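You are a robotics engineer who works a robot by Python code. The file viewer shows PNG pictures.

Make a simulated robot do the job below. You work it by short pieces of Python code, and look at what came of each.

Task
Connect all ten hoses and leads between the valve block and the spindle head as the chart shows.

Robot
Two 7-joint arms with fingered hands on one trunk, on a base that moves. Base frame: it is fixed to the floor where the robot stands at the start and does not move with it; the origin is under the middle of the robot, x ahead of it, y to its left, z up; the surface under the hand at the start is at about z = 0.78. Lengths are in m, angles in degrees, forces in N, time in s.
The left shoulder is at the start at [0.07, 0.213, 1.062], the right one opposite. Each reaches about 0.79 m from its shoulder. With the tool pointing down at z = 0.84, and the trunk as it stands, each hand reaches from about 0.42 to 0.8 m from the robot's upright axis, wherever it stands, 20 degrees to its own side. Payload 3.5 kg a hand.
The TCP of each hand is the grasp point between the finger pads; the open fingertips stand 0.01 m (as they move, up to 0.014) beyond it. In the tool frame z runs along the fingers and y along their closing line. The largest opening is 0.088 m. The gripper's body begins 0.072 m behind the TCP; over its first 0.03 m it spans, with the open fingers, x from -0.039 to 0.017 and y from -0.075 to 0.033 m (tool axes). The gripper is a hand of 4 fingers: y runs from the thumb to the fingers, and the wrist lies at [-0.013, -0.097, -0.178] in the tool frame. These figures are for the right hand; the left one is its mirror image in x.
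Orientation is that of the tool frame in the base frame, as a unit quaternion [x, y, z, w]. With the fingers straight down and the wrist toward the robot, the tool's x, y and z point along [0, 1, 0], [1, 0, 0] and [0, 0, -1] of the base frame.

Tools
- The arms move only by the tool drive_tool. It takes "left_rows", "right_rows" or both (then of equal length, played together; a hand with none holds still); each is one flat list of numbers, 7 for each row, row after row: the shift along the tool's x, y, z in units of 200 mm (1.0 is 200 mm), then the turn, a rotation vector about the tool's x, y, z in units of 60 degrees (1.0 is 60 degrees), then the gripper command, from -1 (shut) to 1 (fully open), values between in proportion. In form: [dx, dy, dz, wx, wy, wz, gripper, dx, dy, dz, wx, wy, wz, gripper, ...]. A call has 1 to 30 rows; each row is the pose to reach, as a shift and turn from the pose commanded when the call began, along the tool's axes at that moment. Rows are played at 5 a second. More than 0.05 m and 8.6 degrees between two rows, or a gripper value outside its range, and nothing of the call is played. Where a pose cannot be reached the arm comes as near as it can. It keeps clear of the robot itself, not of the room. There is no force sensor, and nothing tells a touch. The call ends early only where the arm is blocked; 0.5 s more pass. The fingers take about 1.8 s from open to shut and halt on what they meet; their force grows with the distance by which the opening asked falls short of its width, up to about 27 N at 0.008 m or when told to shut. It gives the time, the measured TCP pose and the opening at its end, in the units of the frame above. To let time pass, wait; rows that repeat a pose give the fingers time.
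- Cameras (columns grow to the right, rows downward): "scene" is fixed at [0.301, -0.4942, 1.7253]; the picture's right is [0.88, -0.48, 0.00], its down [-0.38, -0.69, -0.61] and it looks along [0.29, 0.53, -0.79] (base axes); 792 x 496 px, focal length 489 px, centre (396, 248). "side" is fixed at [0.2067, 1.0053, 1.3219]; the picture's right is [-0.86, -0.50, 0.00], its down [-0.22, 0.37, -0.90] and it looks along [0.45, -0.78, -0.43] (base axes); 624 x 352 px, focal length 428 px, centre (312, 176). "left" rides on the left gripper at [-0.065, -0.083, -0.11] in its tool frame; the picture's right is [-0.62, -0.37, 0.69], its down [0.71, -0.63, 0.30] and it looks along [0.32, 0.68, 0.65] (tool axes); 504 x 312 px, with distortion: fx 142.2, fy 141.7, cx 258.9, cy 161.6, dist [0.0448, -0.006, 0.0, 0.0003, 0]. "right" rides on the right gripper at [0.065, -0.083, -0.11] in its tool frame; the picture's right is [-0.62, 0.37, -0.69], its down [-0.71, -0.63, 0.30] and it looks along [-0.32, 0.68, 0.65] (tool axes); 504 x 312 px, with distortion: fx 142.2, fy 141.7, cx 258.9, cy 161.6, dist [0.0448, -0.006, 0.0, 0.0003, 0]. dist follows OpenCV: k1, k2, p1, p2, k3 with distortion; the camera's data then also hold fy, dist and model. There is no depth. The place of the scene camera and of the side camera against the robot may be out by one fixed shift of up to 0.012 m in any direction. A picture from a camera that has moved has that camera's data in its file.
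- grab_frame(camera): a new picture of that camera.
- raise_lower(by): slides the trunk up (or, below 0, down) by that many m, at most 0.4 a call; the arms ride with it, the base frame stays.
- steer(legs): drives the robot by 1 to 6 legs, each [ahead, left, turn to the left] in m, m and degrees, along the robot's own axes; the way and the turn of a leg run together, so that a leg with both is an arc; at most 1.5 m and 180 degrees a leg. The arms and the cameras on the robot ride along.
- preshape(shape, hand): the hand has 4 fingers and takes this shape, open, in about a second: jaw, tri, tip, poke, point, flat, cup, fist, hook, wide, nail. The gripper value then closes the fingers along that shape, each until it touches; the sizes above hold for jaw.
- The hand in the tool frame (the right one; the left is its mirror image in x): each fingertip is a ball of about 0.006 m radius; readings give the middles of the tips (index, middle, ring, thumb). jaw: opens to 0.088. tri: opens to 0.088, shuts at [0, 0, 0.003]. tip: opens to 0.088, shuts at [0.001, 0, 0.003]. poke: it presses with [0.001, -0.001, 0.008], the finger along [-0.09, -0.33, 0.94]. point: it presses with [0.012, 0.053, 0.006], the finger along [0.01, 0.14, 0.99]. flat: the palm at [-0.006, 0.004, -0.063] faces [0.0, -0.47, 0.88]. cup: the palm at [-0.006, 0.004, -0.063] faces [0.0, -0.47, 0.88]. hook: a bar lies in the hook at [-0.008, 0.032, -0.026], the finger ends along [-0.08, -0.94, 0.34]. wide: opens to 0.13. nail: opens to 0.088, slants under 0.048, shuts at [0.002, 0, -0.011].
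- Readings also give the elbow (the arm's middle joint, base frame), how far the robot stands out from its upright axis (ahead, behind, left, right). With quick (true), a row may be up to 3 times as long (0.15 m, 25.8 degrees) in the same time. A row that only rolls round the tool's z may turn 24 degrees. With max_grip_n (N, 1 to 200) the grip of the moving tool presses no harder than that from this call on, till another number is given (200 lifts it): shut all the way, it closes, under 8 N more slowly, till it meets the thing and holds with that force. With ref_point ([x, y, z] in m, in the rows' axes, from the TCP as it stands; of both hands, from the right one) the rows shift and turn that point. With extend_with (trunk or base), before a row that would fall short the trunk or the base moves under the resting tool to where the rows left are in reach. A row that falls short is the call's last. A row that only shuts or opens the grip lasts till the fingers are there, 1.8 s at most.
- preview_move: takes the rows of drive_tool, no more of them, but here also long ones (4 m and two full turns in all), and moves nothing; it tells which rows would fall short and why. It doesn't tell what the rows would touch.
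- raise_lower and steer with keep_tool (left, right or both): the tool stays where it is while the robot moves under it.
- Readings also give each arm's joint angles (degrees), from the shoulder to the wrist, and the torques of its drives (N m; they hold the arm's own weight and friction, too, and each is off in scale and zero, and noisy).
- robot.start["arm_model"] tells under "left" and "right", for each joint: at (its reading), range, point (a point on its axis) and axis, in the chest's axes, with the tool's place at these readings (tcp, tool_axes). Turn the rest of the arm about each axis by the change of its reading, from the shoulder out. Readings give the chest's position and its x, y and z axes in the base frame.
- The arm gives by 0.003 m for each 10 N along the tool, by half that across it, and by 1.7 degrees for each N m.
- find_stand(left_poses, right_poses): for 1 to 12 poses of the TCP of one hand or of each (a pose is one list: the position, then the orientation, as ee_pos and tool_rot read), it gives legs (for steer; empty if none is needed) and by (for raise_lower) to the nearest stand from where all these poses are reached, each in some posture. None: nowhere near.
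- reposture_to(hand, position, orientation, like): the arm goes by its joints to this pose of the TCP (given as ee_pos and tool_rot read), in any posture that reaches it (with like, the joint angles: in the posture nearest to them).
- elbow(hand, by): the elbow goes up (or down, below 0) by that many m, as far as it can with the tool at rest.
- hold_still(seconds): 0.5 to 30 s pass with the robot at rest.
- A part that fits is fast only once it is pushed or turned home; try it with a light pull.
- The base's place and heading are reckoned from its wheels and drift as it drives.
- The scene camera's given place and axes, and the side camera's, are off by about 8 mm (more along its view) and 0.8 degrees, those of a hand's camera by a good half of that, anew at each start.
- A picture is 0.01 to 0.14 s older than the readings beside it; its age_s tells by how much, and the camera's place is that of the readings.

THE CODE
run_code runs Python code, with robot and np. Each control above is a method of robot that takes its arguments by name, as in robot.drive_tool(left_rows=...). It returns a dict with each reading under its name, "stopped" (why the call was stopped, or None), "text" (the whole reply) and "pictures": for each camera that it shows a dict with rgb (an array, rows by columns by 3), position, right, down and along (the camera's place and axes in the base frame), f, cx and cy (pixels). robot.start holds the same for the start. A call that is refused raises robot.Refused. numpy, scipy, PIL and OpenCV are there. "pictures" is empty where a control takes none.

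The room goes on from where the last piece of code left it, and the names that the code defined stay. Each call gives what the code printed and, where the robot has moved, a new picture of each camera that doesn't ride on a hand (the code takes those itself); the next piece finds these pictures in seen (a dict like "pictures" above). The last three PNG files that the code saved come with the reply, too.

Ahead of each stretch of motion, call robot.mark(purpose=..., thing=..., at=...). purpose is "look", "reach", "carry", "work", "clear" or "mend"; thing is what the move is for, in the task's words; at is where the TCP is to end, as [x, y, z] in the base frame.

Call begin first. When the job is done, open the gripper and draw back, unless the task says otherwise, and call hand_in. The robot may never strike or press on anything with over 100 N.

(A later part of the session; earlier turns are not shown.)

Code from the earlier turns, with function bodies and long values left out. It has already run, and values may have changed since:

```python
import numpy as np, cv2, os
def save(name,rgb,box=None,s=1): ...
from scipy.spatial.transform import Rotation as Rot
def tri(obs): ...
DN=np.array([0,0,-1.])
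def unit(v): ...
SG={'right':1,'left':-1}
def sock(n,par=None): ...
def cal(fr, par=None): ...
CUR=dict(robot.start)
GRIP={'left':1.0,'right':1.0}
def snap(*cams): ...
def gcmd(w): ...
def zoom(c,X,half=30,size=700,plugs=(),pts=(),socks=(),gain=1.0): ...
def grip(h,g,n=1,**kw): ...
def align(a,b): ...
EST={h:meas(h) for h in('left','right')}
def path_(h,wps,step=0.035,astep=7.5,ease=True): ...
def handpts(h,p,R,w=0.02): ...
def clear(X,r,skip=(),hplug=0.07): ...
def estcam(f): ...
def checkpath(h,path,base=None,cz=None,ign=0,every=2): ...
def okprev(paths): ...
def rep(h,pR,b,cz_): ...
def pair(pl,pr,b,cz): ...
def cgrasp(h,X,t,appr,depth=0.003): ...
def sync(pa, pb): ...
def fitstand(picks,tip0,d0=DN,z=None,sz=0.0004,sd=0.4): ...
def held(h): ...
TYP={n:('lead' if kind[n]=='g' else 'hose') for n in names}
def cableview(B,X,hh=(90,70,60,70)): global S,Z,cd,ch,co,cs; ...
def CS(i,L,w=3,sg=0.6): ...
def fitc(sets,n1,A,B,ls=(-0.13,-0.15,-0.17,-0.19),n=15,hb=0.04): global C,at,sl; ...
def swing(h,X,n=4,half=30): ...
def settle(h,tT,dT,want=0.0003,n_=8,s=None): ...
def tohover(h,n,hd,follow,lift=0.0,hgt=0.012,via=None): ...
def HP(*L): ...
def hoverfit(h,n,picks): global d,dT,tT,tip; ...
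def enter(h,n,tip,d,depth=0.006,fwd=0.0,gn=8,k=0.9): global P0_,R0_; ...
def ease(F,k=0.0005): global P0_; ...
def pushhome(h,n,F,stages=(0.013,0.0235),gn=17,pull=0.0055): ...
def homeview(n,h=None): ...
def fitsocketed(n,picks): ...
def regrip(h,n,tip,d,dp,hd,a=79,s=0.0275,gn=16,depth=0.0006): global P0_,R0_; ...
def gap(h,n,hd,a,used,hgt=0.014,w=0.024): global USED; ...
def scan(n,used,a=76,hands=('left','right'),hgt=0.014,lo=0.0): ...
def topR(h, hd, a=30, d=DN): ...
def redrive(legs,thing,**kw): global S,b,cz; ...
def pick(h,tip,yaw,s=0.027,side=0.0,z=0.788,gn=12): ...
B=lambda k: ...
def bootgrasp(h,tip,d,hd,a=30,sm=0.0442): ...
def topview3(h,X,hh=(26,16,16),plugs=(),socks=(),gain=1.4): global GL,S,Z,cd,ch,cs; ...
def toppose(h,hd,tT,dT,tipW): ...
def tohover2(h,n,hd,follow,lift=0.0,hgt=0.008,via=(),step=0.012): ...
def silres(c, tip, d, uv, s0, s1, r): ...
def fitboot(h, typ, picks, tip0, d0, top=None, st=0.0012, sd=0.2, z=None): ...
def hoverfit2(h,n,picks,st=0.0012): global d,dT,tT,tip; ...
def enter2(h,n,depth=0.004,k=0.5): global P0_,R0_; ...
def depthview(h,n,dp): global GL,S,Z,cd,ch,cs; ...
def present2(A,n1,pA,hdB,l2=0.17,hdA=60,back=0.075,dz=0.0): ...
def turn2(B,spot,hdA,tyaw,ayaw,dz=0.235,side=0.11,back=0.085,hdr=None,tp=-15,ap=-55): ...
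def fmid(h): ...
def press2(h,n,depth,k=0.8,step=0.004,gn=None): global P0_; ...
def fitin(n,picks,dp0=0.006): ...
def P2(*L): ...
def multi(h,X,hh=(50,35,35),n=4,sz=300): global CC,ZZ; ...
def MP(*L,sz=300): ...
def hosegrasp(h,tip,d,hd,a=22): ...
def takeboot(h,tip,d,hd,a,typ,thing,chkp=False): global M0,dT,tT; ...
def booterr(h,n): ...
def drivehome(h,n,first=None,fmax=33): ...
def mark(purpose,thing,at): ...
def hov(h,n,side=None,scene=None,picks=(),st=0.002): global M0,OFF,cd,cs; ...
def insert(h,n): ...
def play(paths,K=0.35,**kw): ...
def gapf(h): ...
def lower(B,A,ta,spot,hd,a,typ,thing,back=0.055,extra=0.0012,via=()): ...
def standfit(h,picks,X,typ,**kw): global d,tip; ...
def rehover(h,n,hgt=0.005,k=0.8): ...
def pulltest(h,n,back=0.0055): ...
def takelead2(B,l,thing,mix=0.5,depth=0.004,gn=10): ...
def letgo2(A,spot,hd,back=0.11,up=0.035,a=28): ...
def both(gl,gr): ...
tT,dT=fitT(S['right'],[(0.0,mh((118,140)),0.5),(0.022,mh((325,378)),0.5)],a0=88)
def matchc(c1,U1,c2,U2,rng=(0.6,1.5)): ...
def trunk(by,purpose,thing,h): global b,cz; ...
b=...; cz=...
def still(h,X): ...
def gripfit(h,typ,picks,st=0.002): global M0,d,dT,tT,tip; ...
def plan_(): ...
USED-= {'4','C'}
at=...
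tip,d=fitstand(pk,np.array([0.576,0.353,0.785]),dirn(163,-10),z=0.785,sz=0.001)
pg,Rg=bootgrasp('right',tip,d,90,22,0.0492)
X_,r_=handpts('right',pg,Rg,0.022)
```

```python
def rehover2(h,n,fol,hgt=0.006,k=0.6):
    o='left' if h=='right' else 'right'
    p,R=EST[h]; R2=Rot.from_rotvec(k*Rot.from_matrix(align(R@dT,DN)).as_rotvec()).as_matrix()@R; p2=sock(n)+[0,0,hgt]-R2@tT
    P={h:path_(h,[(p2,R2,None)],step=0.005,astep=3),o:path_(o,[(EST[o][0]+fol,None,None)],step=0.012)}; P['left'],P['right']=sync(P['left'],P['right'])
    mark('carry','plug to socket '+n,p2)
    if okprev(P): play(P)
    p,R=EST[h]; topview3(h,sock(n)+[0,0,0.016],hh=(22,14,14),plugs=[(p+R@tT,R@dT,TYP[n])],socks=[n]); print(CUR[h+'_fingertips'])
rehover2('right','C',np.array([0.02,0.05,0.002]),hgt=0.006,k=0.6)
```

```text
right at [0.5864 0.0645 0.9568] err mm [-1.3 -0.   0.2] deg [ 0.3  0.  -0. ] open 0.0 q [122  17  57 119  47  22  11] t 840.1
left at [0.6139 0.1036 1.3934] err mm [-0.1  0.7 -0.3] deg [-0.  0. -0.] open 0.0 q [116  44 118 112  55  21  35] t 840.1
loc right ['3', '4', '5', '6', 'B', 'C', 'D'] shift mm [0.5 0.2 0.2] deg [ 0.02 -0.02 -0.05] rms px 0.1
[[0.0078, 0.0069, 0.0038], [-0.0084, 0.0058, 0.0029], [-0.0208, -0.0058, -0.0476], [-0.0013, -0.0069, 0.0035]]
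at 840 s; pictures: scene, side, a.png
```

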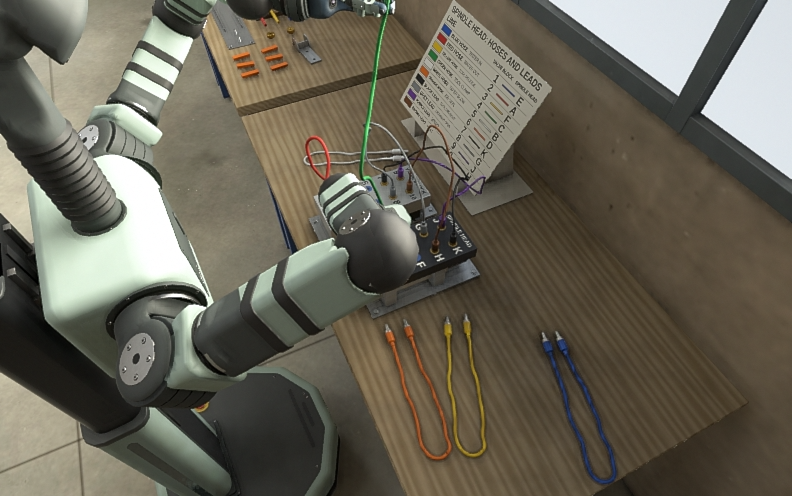

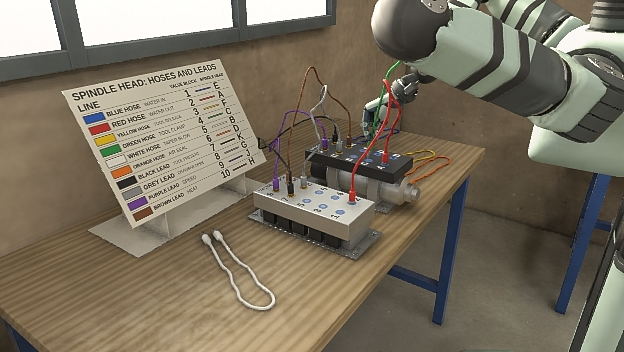

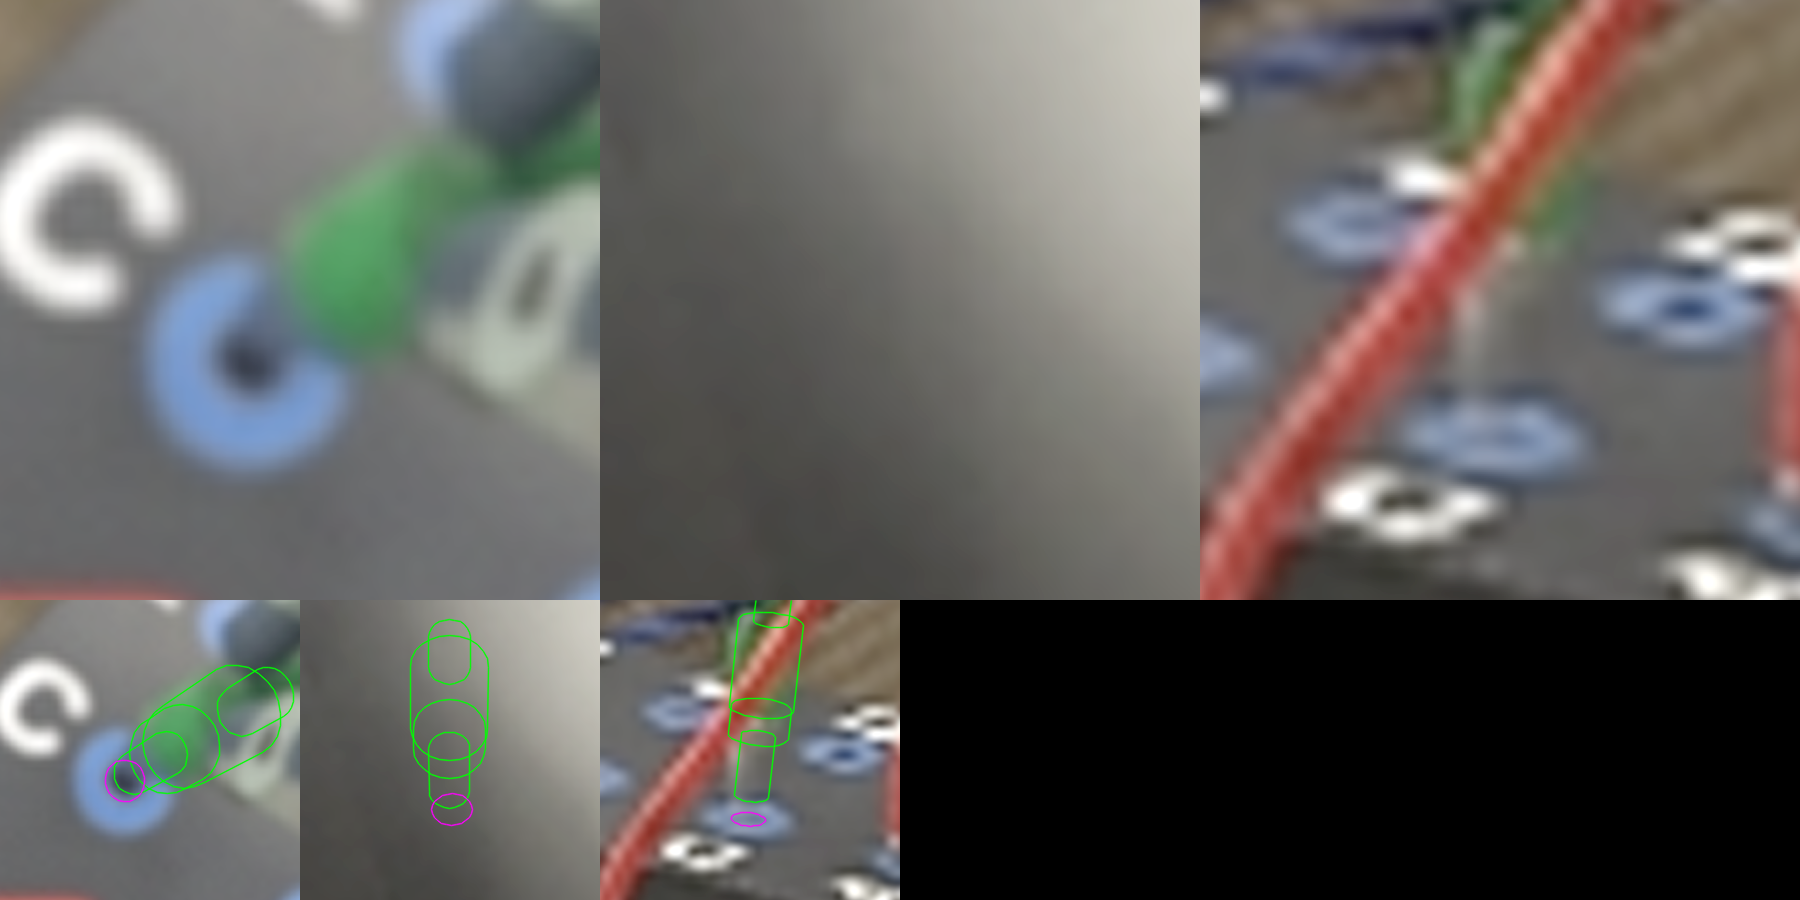

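```python
hov('right','C',side=(1497,437),picks=[(0,'s',318,202,0.5),(0,'s',380,158,0.6),(0,0.022,359,277,0.6),(0,0,272,318,1.2),(2,'s',1452,100,0.5),(2,'s',1585,195,0.6),(2,None,1492,340,0.7),(2,0,1487,400,1.0),(2,0.022,1515,228,0.8)])
insert('right','C')
```

```text
res [ 0.   0.3 -0.6  0.  -0.2  0.2  0.3 -0.4 -0.3  0.6  0.9  0.4 -0.1 -0.1 -0.1 -0.3 -0.3] sd mm [1.2 1.1 1.2] deg [2.5 2. ] d [ 0.044  0.073 -0.996]
offset mm [1.3 1.1 5.1] tipT [-9.4  4.7 54.8] dT [-0.2   0.05  0.98]
right at [0.5866 0.0656 0.9462] err mm [-1.4 -0.9  0.2] deg [-0.1  0.  -0. ] open 0.0 q [122  14  57 116  49  19  12] t 841.3
force [ 0.1 -0.4 -2.8] [[7.8, 6.9, 3.8], [-8.4, 5.8, 2.9], [-1.3, -6.9, 3.5]]
loc right ['3', '4', '5', '6', 'B', 'D'] shift mm [ 0.  -0.5  0.6] deg [-0.03  0.01  0.01] rms px 0.05
[-0.8475 -1.9103 -5.8456]
cmd 18 force [-0.5  0.4 -8.3] depth [-1.1  0.9 13.2] open 0.0 [[8.2, 7.1, 2.7], [-8.4, 4.6, 3.1], [-1.2, -7.2, 3.3]] t 842.2
   boot off / tip depth mm [  2.   -0.3 -12.9]
cmd 26 force [ -0.9   0.6 -12.9] depth [-1.7 -0.5 20.2] open 0.0 [[8.1, 5.7, 2.5], [-8.7, 2.9, 1.6], [0.2, -7.7, 2.6]] t 843.0
   boot off / tip depth mm [ -0.    1.8 -18.9]
cmd 33 force [ -2.6  -1.5 -18.3] depth [-1.6 -0.7 22.4] open 0.0 [[6.7, 6.3, 2.8], [-8.4, 1.8, -0.5], [0.2, -7.7, 2.6]] t 843.9
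   boot off / tip depth mm [ -0.2   0.2 -20.7]
cmd 40 force [ -0.8  -0.3 -33.2] depth [-2.5 -0.9 22.5] open 0.0 [[7.4, 6.6, 2.5], [-8.4, 0.3, -1.2], [0.2, -7.7, 2.6]] t 844.5
   boot off / tip depth mm [  0.5   0.4 -20.6]
bottomed
at 845 s; pictures: scene, side, c.png, a.png
```

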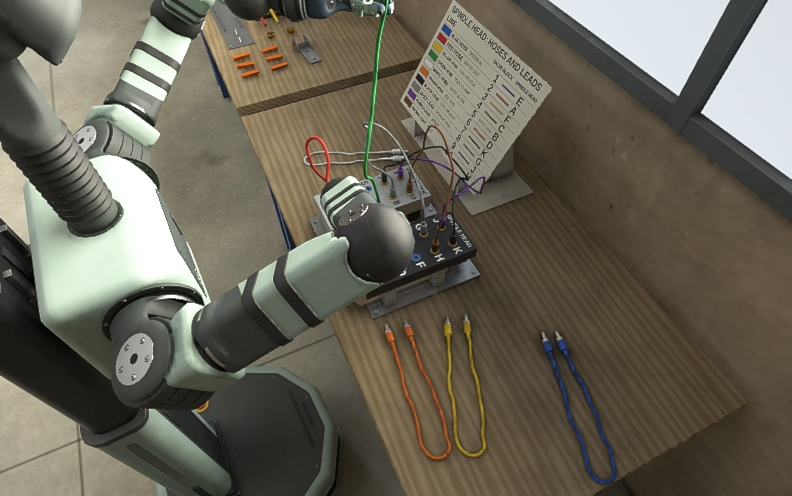

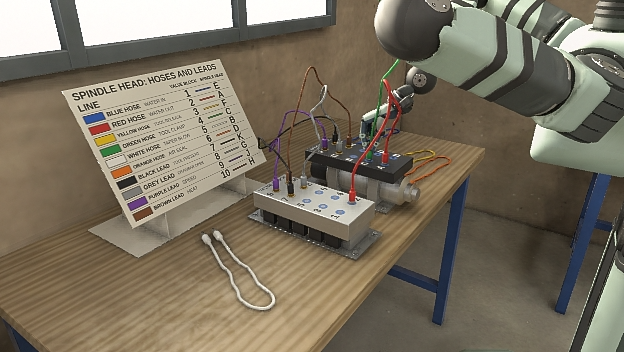

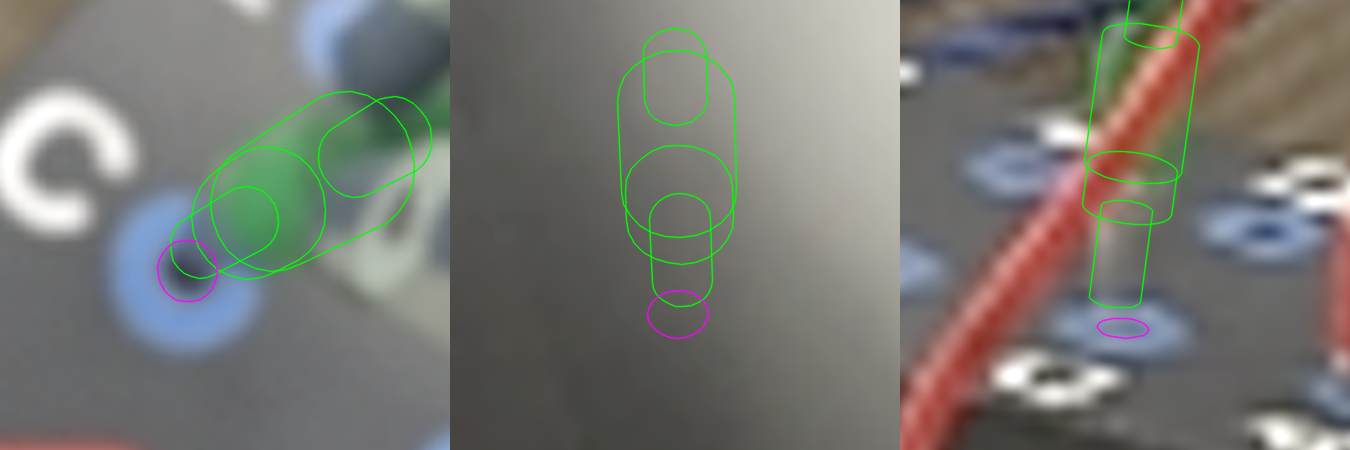

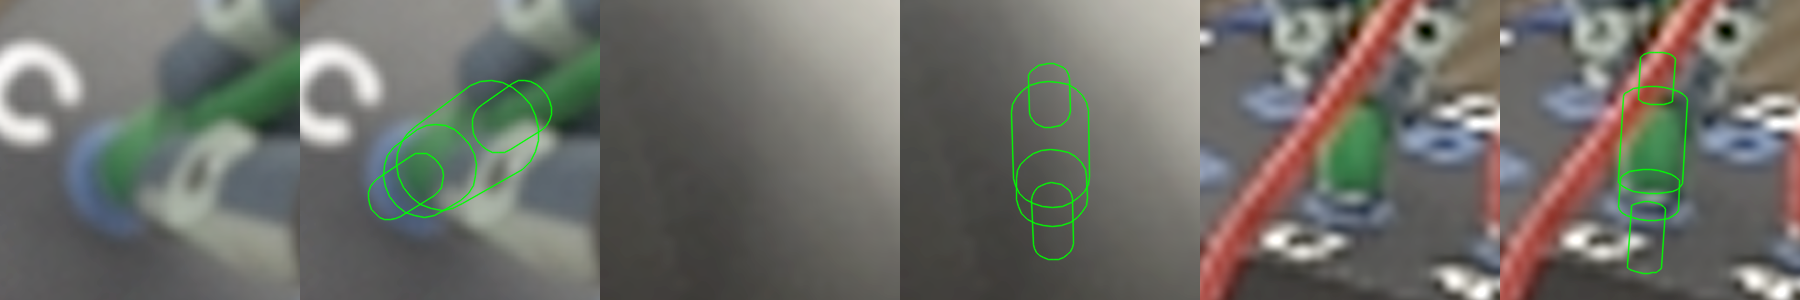

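```python
pulltest('right','C',back=0.0075); USED.add('C')
S=snap('scene','side'); cs=cal(S['scene']); cd=cal(S['side'])
print('grey apex',tri([(cs,np.array([368,125.])),(cd,np.array([325,86.]))]),'red apex',tri([(cs,np.array([311,138.])),(cd,np.array([387,80.]))]))
g0=GRIP['right']; GRIP['right']=gcmd(0.024)
for off in ([0.03,0.24,0.425],[0.06,0.235,0.425]):
    P,X,pre=present2('left','C', sock('C')+off, 91, l2=0.195, back=0.08); print(np.linalg.norm(np.array(off)-[0,0,0.04]),X,pre,okprev(P))
GRIP['right']=g0
```

```text
cmd 14 force [-2.3 -2.6  3.1] depth [-0.3 -0.3 14.7] open 0.0 [[7.9, 8.9, 3.8], [-7.6, 6.4, 3.0], [0.1, -4.7, 2.3]] t 845.8
[  1.87     0.3848 -14.0965]
grey apex (array([0.6355, 0.2158, 1.1062]), [array([ 1.3099, -2.2131]), array([1.7539, 1.634 ])]) red apex (array([0.5085, 0.1997, 1.1334]), [array([ 0.4617, -0.579 ]), array([0.5635, 0.3991])])
right rows 14 min margin 7 ikerr 0.000 closest 0.009 ('th1', 'A', 0)
left rows 12 min margin 22 ikerr 0.000 closest 0.295 ('ringA', 'chart', 11)
0 [0.614 0.103 1.394] [0.588 0.057 0.942] d 0.455 L m30 e0.000 R m26 e0.000 gap 0.206 th1/j5
5 [0.617 0.18  1.378] [0.562 0.053 1.046] d 0.360 L m28 e0.000 R m11 e0.000 gap 0.233 th1/cam
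10 [0.621 0.303 1.326] [0.555 0.126 1.149] d 0.259 L m22 e0.000 R m9 e0.000 gap 0.221 th1/cam
13 [0.621 0.31  1.321] [0.572 0.175 1.174] d 0.205 L m22 e0.000 R m17 e0.000 gap 0.173 th/idx
0.45467021015236964 [0.6116 0.2362 1.141 ] [0.572  0.1752 1.1743] True
right rows 14 min margin 11 ikerr 0.000 closest 0.009 ('th1', 'A', 0)
left rows 12 min margin 28 ikerr 0.000 closest 0.269 ('ringA', 'chart', 11)
0 [0.614 0.103 1.394] [0.588 0.057 0.942] d 0.455 L m30 e0.000 R m26 e0.000 gap 0.206 th1/j5
5 [0.628 0.178 1.378] [0.572 0.052 1.047] d 0.358 L m30 e0.000 R m13 e0.000 gap 0.229 th1/cam
10 [0.65  0.298 1.326] [0.573 0.125 1.151] d 0.258 L m27 e0.000 R m14 e0.000 gap 0.219 th1/cam
13 [0.651 0.305 1.321] [0.592 0.173 1.176] d 0.205 L m27 e0.000 R m19 e0.000 gap 0.172 th/idx
0.45502747169813823 [0.6325 0.2328 1.1411] [0.5925 0.1728 1.1758] True
at 846 s; pictures: scene, side, a.png
```

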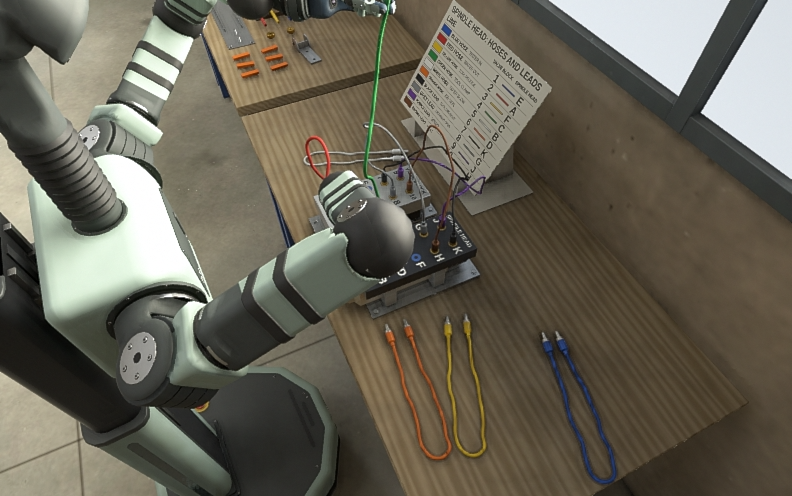

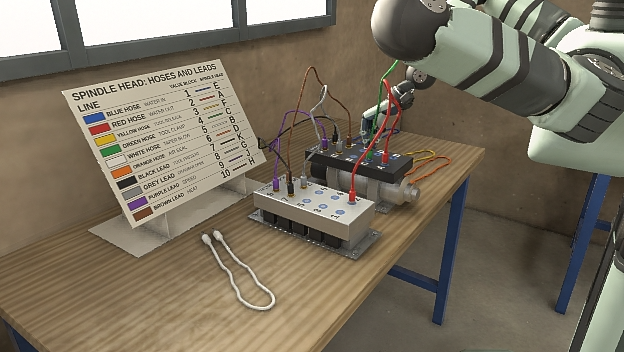

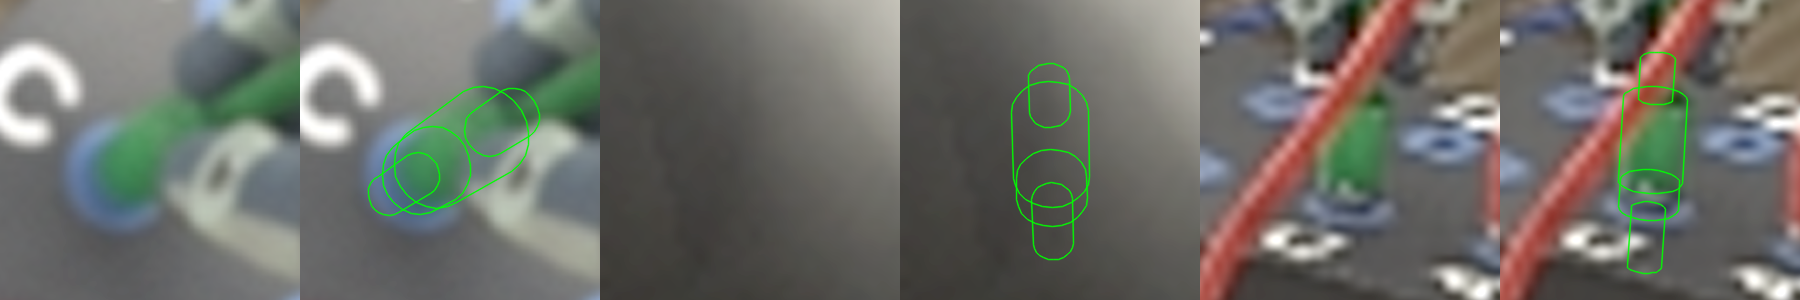

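```python
off=np.array([0.035,0.175,0.46]); GRIP['right']=gcmd(0.026)
P,X,pre=present2('left','C', sock('C')+off, 91, l2=0.195, back=0.08); ok=okprev(P); GRIP['right']=g0
if ok:
    mark('clear','green hose plug in socket C',EST['right'][0]); grip('right',gcmd(0.026))
    mark('reach','green hose, free end',pre); play(P); print(gapf('left')); cableview('right',X)
```

```text
right rows 14 min margin 5 ikerr 0.000 closest 0.009 ('th1', 'A', 0)
left rows 10 min margin 24 ikerr 0.000 closest 0.306 ('ringA', 'chart', 9)
0 [0.614 0.103 1.394] [0.588 0.057 0.942] d 0.455 L m30 e0.000 R m26 e0.000 gap 0.206 th1/j5
5 [0.62  0.175 1.38 ] [0.564 0.045 1.05 ] d 0.359 L m28 e0.000 R m10 e0.000 gap 0.232 th1/cam
10 [0.626 0.245 1.356] [0.556 0.091 1.161] d 0.258 L m23 e0.000 R m5 e0.000 gap 0.217 th1/cam
13 [0.626 0.245 1.356] [0.574 0.128 1.194] d 0.207 L m23 e0.000 R m11 e0.000 gap 0.175 th/idx
right open 0.0256 tips [[0.0078, 0.0194, 0.0029], [0.0007, -0.0196, 0.0019]] t 846.8
left at [0.6262 0.244  1.3563] err mm [ 0.4 -0.7 -0.2] deg [-0.1 -0.  -0.1] open 0.0 q [109  66 121 120  54  19  30] t 850.1
right at [0.5734 0.1292 1.1933] err mm [-0.6  0.9 -0.3] deg [-0.1  0.1  0.4] open 0.0424 q [148   8  68 133  65  43  95] t 850.1
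14.4
at 850 s; pictures: scene, side, a.png
```

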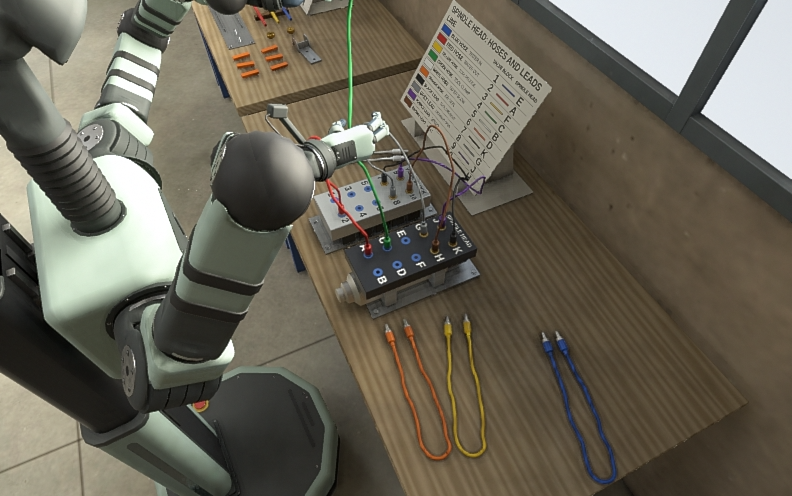

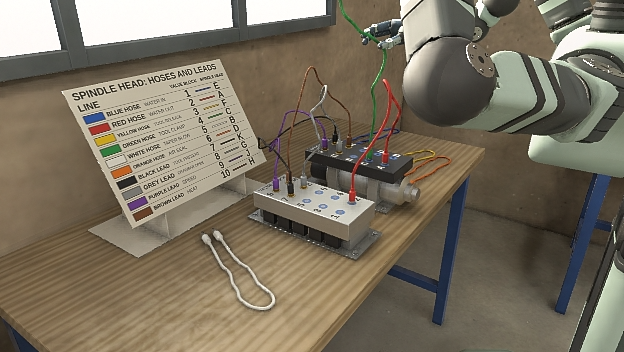

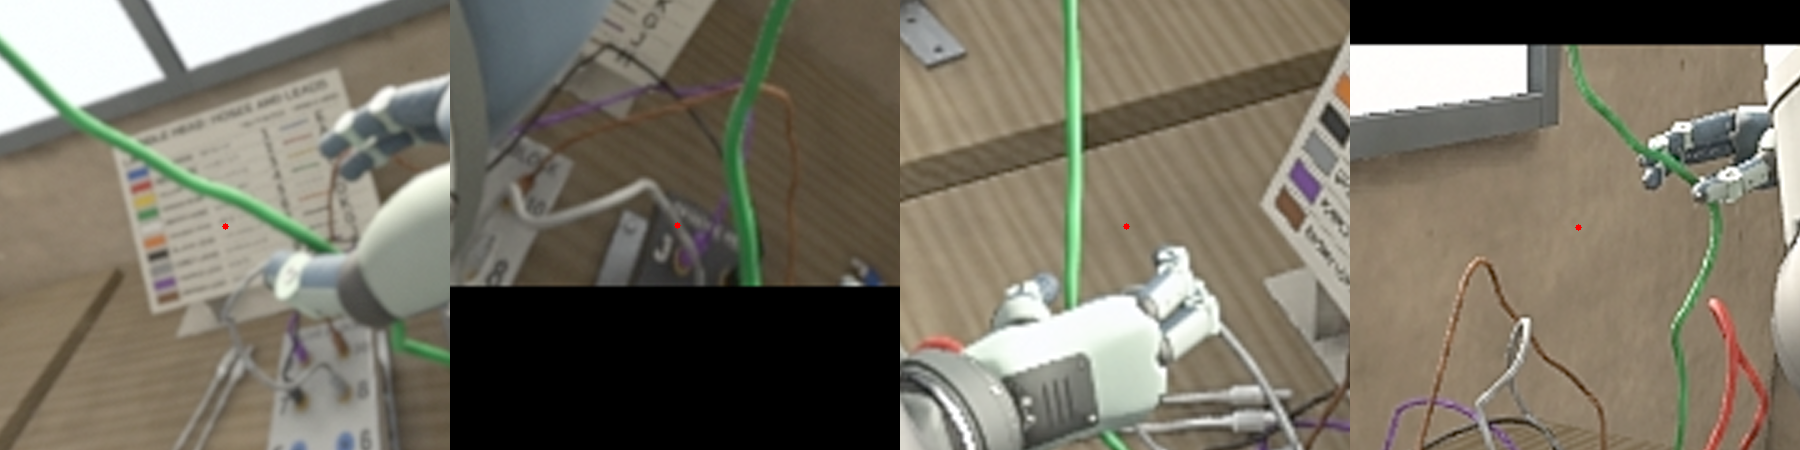

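```python
fitc([CS(0,[(8,52),(70,112),(130,148),(190,182),(250,205),(300,235)]),CS(0,[(405,347),(445,353)],w=0),CS(1,[(775,15),(750,85),(733,150),(740,215),(750,275)]),CS(2,[(1070,15),(1073,100),(1073,200),(1072,290)]),CS(2,[(1110,440)],w=0),CS(3,[(1575,55),(1590,100),(1630,138),(1675,168)],w=2),CS(3,[(1716,225),(1700,285),(1677,335),(1682,390),(1678,440)],w=2)],'C','left','right',ls=(-0.13,-0.15,-0.175,-0.195),n=15)
```

```text
cable res [ 0.   0.4  0.   1.6 -0.1  0.5  0.9 -0.3 -0.1  0.4  0.6 -0.2 -0.5 -1.3 -0.9 -1.7 -1.2 -1.  -1.4 -0.5 -0.3 -1.3 -1.  -0.2  0.9 -0.5  0. ]
length 0.47705149556478704
-0.13 [0.5902 0.1883 1.2282] [0.42 0.72 0.56] tool [ 53.1 -12.2  45.5] [0.79 0.06 0.61] sd [ 0.6 -0.7 -0.7]
-0.15 [0.5813 0.1741 1.2173] [0.45 0.73 0.52] tool [ 37.6 -13.8  32.9] [0.76 0.08 0.65] sd [ 0.7 -0.3 -0.7]
-0.175 [0.5709 0.1549 1.2055] [0.39 0.8  0.46] tool [ 19.6 -14.4  15.9] [ 0.72 -0.01  0.7 ] sd [ 0.6 -0.4 -0.7]
-0.195 [0.5624 0.1398 1.1949] [0.47 0.64 0.61] tool [  4.2 -15.3   2.7] [0.82 0.15 0.56] sd [ 0.7 -0.4 -1. ]
at 850 s; pictures: a.png
```

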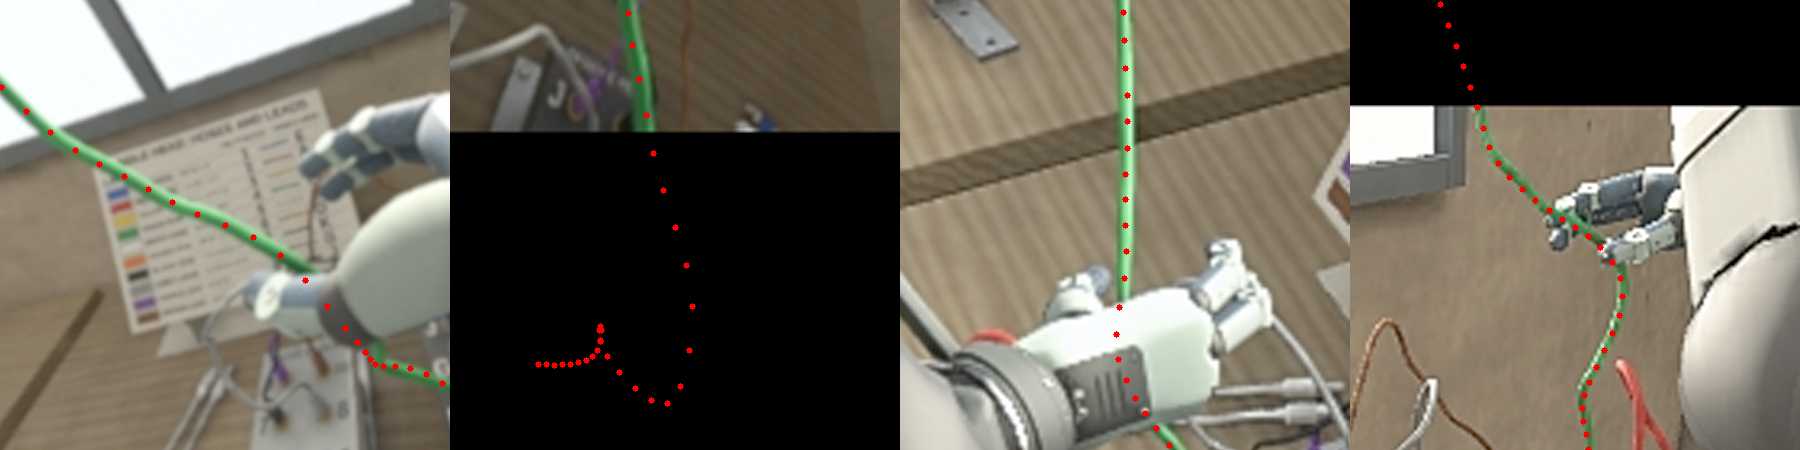

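```python
def takelead3(B,l,thing,mix=0.4,depth=0.005,gn=10,back=0.025):
    X=at(l)[0]; t=unit(at(l+0.012)[0]-at(l-0.012)[0]); p,R=EST[B]; t=unit((1-mix)*t+mix*SG[B]*R[:,0]); pgr,Rg=cgrasp(B,X,t,R[:,2],depth)
    wp=([(pgr-back*Rg[:,2],Rg,gcmd(0.04))] if (pgr-p)@Rg[:,2]>back+0.012 else [])+[(pgr,Rg,gcmd(0.026))]
    pa=path_(B,wp,step=0.018); o='left' if B=='right' else 'right'; PP={B:(pgr,Rg),o:EST[o]}; print(pair(PP['left'],PP['right'],b,cz)[0])
    if not okprev({B:pa}): return
    mark('reach',thing,pgr); play({B:pa}); grip(B,-1,n=1,max_grip_n=gn); print(gapf(B),CUR[B+'_fingertips']); f=snap(B,'side')
    save('a.png',np.hstack([zoom(estcam(f[B]),X,45,450,gain=1.4)[0],zoom(cal(f['side']),X,30,450,gain=1.4)[0]]))
takelead3('right',-0.177,'green hose, free end')
spot=np.mean([sock(k) for k in '3456'],0)
P,pH=turn2('right',spot,-90,135,48,dz=0.26,side=0.125,hdr=-75,tp=-20,ap=-50); print(pH,okprev(P),np.linalg.norm(pH-sock('C')-[0,0,0.04]))
```

```text
L m23 e0.000 R m16 e0.000 gap 0.100 flange/cam
right at [0.5694 0.1547 1.2032] err mm [-1.8 -0.1 -0.2] deg [0.1 0.  0. ] open 0.0252 q [153   3  75 114  67   7  69] t 851.9
right open 0.0 tips [[0.0084, 0.0033, 0.003], [0.0001, -0.0107, 0.0036]] t 853.8
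12.8 [[0.0084, 0.0033, 0.003], [-0.0072, 0.001, 0.0042], [-0.0217, -0.0064, -0.047], [0.0001, -0.0107, 0.0036]]
0 [0.626 0.248 1.35 ] [0.573 0.157 1.201] d 0.182 L m22 e0.000 R m17 e0.000 gap 0.102 flange/cam
3 [0.623 0.272 1.303] [0.59  0.168 1.185] d 0.160 L m17 e0.000 R m20 e0.000 gap 0.114 flange/cam
6 [0.621 0.294 1.25 ] [0.61  0.182 1.168] d 0.140 L m14 e0.000 R m24 e0.000 gap 0.096 th/idx2
9 [0.618 0.311 1.196] [0.629 0.195 1.15 ] d 0.126 L m16 e0.000 R m30 e0.000 gap 0.087 th/idx2
12 [0.616 0.325 1.141] [0.648 0.208 1.133] d 0.122 L m21 e0.000 R m32 e0.000 gap 0.086 idx/idx1
15 [0.614 0.333 1.1  ] [0.662 0.217 1.12 ] d 0.127 L m27 e0.000 R m32 e0.000 gap 0.088 idx/idx1
[0.6615 0.2174 1.1205] True 0.24632368147432626
at 854 s; pictures: scene, side, a.png
```

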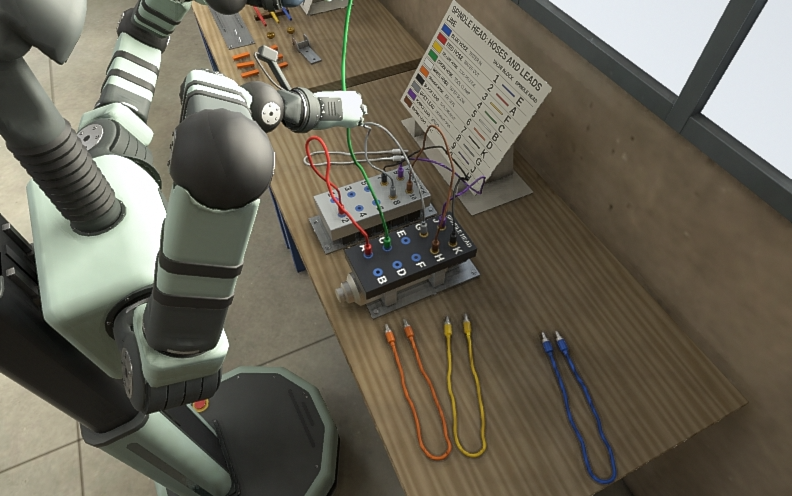

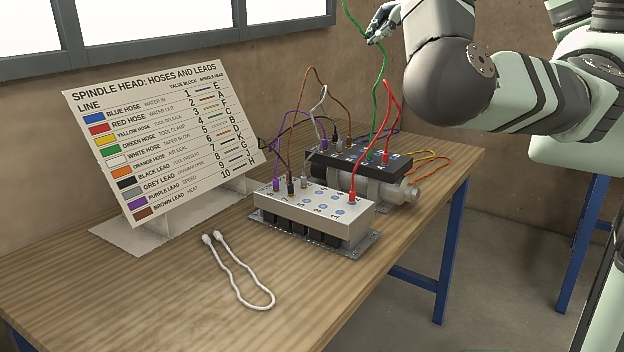

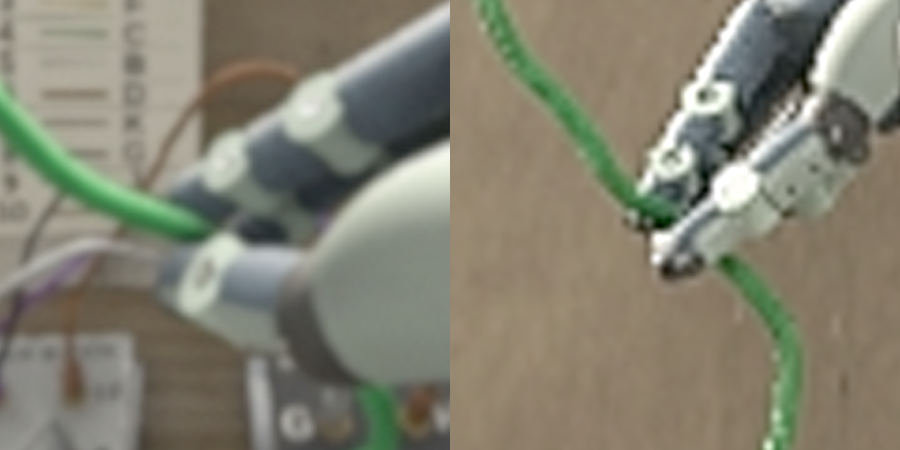

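```python
spot0=np.array([0.603,0.256,0.8605])
P,pH=turn2('right',spot0,-90,130,45,dz=0.265,side=0.125,hdr=-75,tp=-20,ap=-50)
if okprev(P):
    mark('carry','green hose, free end',pH); play(P); print(gapf('left'),gapf('right'))
    pa,pre=letgo2('left',spot0,-85); checkpath('left',pa); print(pre,okprev({'left':pa}))
    S=snap(); save('a.png',np.hstack([zoom(cal(S['side']),pH,70,600,gain=1.3)[0],zoom(cal(S['scene']),pH,70,600,gain=1.3)[0],zoom(estcam(S['right']),pH,150,600,gain=1.3)[0]]))
```

```text
0 [0.625 0.248 1.35 ] [0.572 0.157 1.201] d 0.182 L m22 e0.000 R m17 e0.000 gap 0.101 flange/cam
3 [0.619 0.272 1.304] [0.585 0.168 1.186] d 0.160 L m17 e0.000 R m19 e0.000 gap 0.110 flange/cam
6 [0.612 0.294 1.252] [0.598 0.182 1.17 ] d 0.140 L m12 e0.000 R m21 e0.000 gap 0.096 th/idx2
9 [0.605 0.312 1.199] [0.612 0.195 1.153] d 0.126 L m13 e0.000 R m26 e0.000 gap 0.087 th/idx2
12 [0.598 0.327 1.146] [0.626 0.208 1.137] d 0.122 L m18 e0.000 R m30 e0.000 gap 0.088 idx/idx1
15 [0.592 0.335 1.106] [0.635 0.218 1.126] d 0.127 L m23 e0.000 R m31 e0.000 gap 0.089 idx/idx1
right at [0.6359 0.2168 1.1256] err mm [ 0.8 -0.9  0.1] deg [-0.2 -0.1  0. ] open 0.0 q [146  -8  45 110  12  42 -30] t 857.7
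left at [0.5936 0.3357 1.1059] err mm [1.2 0.5 0.4] deg [-0.  -0.2 -0. ] open 0.0 q [ 77  95  88 121 -11 -13  -9] t 857.7
15.2 8.8
left rows 11 min margin 24 ikerr 0.000 closest 0.088 ('th', 'valve', 10)
[0.5933 0.367  0.9457] True
at 858 s; pictures: scene, side, a.png
```

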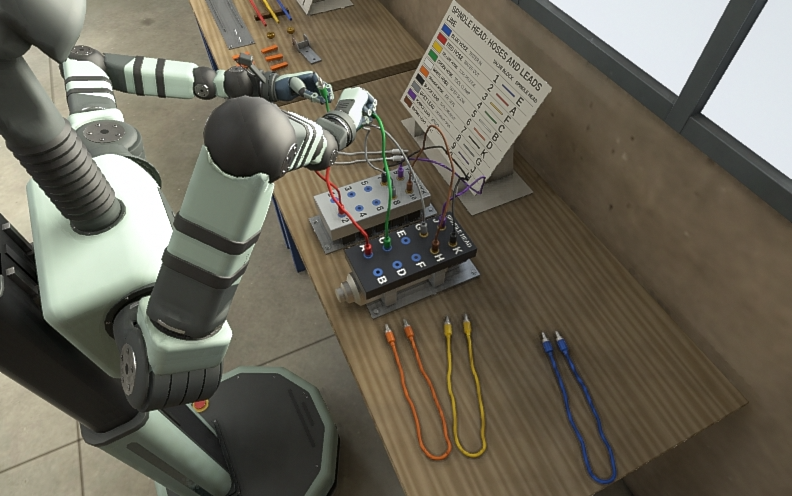

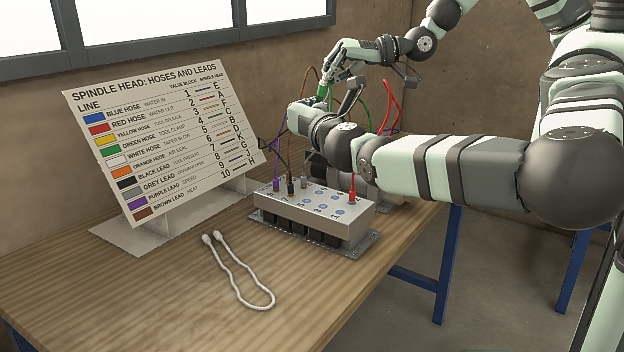

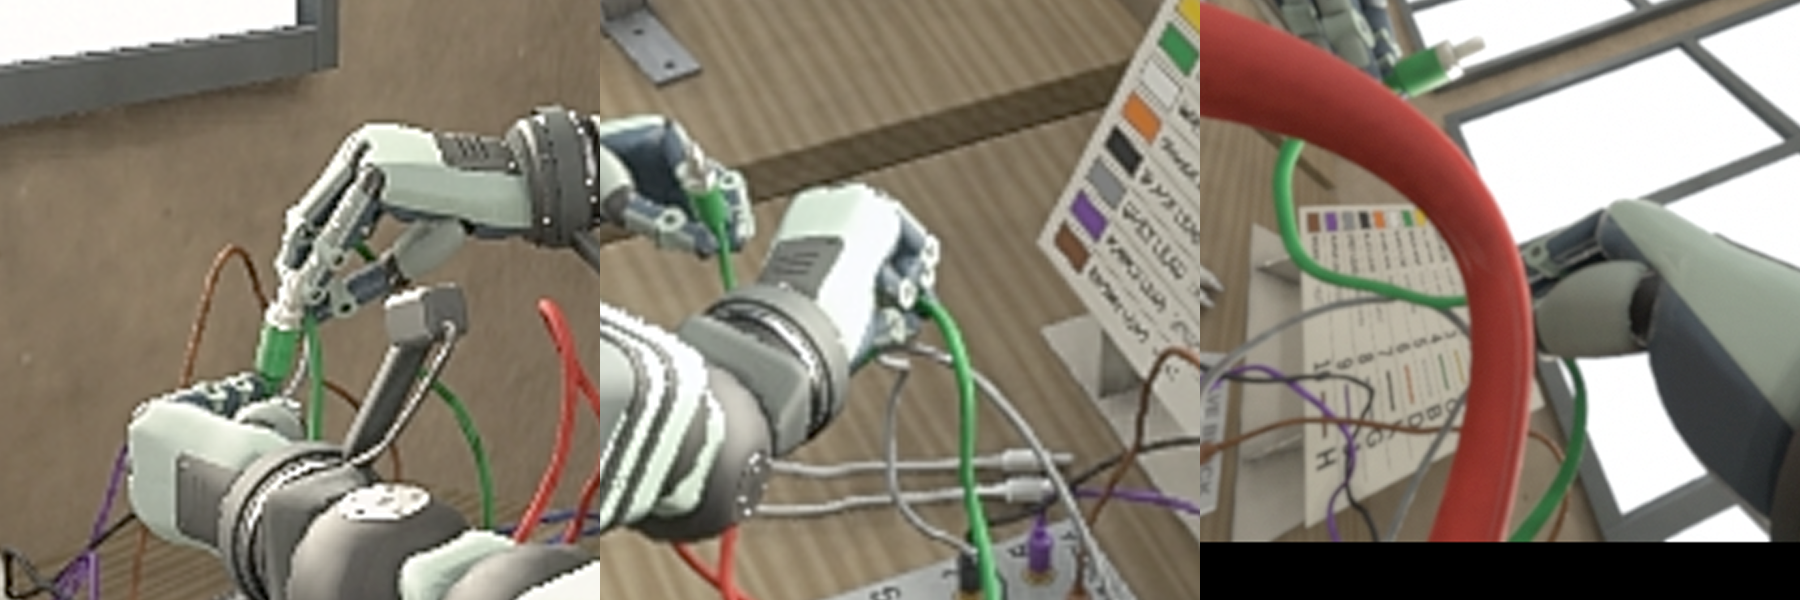

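```python
mark('reach','green hose plug for socket 4',pre); grip('left',gcmd(0.03)); play({'left':pa}); print(gapf('right'))
Xh=spot0+[0,0.005,0.06]; multi('left',Xh,hh=(70,40,40))
```

```text
left open 0.0287 tips [[-0.0075, 0.0208, 0.0035], [-0.0003, -0.0219, 0.0028]] t 859.0
left at [0.5937 0.3693 0.9459] err mm [0.4 2.3 0.2] deg [ 0.3  0.1 -0.2] open 0.0287 q [ 80  83  99 116  45   5 -46] t 861.6
8.4
at 864 s; pictures: scene, side, a.png
```

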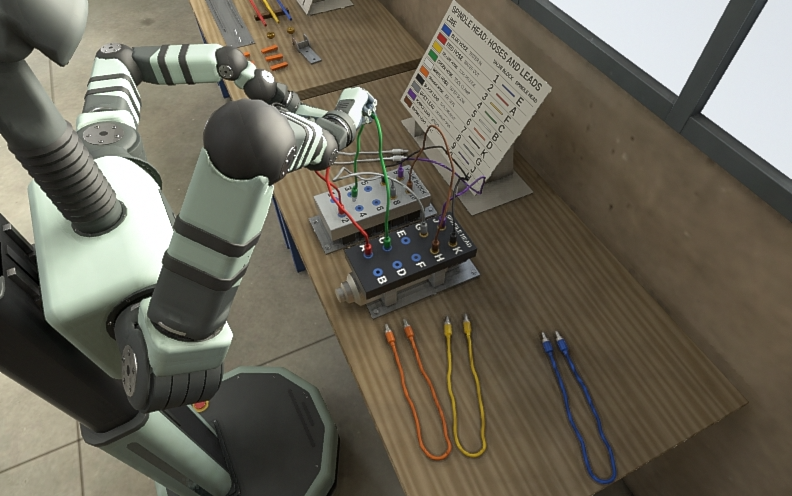

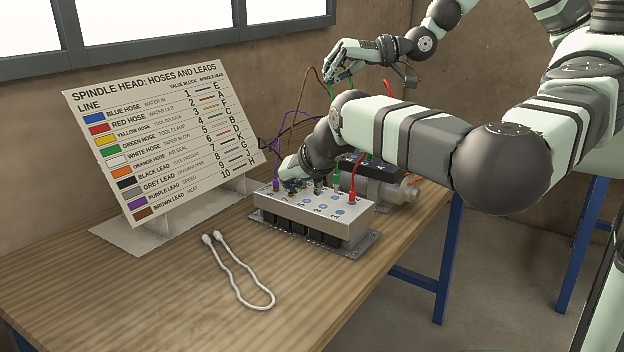

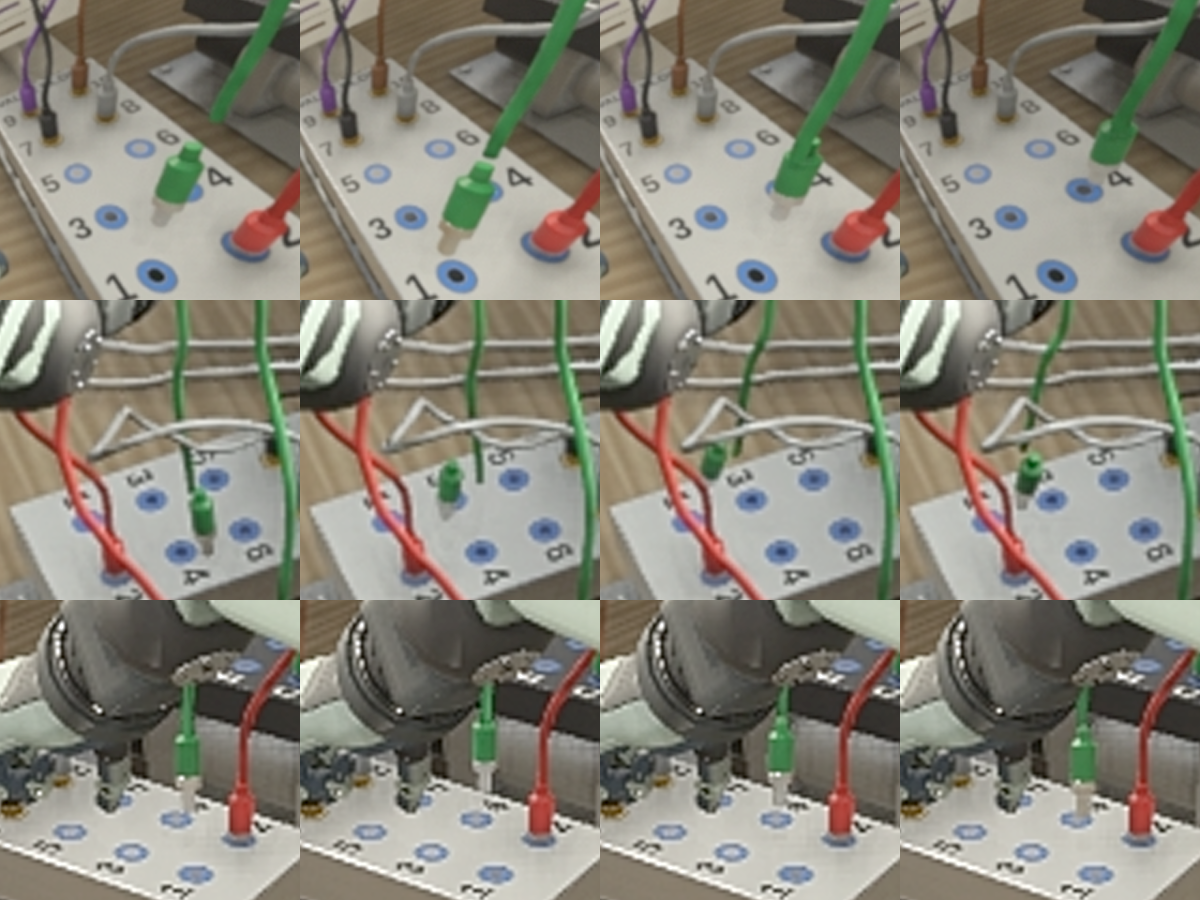

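```python
Xh=np.array([0.582,0.245,0.92]); multi('left',Xh,hh=(45,25,25))
```

```text
at 870 s; pictures: a.png
```

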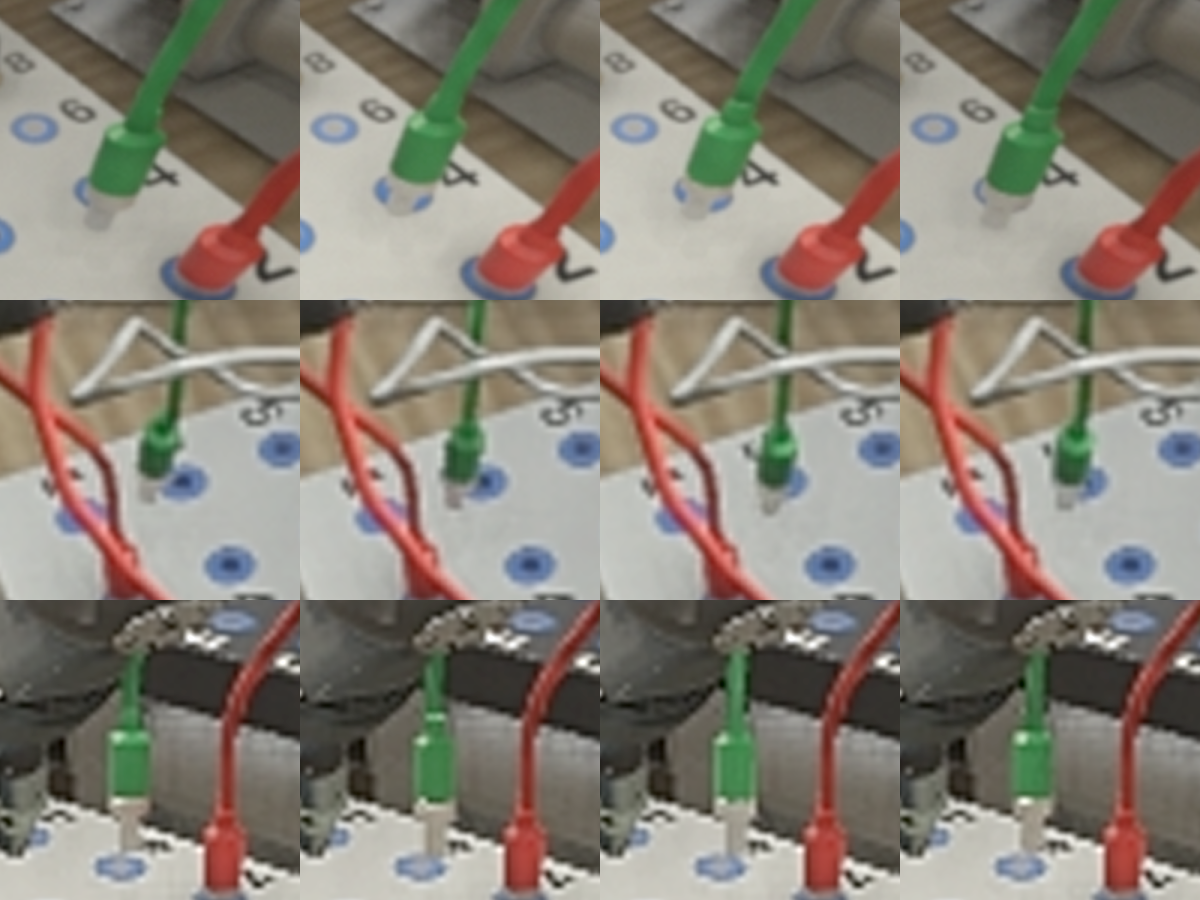

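```python
ta,da=fitstand(MP((0,0,96,217,1),(0,0.043,131,135,1),(1,0,159,505,0.7),(1,0.043,169,440,0.7),(2,0,131,853,0.5),(2,0.043,132,735,0.5),(2,0.022,131,798,0.5)),Xh-[0,0,0.02]); print(EST['right'][0]-ta)
spot=0.5*(sock('3')+sock('4'))+[-0.012,-0.001,0]; print(spot,spot-ta)
for hd in (-78,-85,-92): print(hd,rep('left',bootgrasp('left',spot,DN,hd,22,0.0492),b,cz),rep('left',bootgrasp('left',sock('4')-[0,0,0.015],DN,hd,22,0.0492),b,cz))
```

```text
res [ 0.  -1.4 -0.1 -0.6 -1.6  0.4  0.5 -0.1 -0.8  0.9 -0.   1.   1.8  1.1 -0.8] sd mm [0.8 1.1 0.7] deg [2.  1.5] tip [0.5852 0.2524 0.8817] d [-0.096  0.143 -0.985] lean 10
[ 0.0502 -0.0351  0.2438]
[0.5922 0.2533 0.8605] [ 0.007   0.0009 -0.0213]
-78 m17 0.008 th1/2 m20 -0.008 th2/2
-85 m19 0.011 th1/2 m22 -0.004 th2/2
-92 m21 0.015 th1/2 m24 0.001 th2/2
at 870 s; pictures: none, as the robot has not moved
```

```python
spot=np.array([0.597,0.2535,0.8605])
lower('right','left',ta,spot,-88,22,'hose','green hose plug for socket 4',back=0.07)
```

```text
left rows 4 min margin 25 ikerr 0.000 closest 0.070 ('idx1', '7', 3)
L m21 e0.000 R m30 e0.000 gap 0.035 cam/cam
right at [0.6468 0.2187 1.102 ] err mm [-0.3  0.2 -1.1] deg [-0.  -0.1 -0. ] open 0.0 q [143 -10  43 108   9  43 -32] t 873.5
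left at [0.5955 0.3247 0.9303] err mm [1.  0.1 0.1] deg [ 0.1 -0.4  0.1] open 0.0281 q [ 81  76  97 120  48  15 -44] t 873.5
loc left ['1', '3', '4', '5', '6', 'E'] shift mm [0.4 0.7 1.1] deg [-0.04 -0.03 -0.02] rms px 0.08
at 874 s; pictures: scene, side, a.png
```

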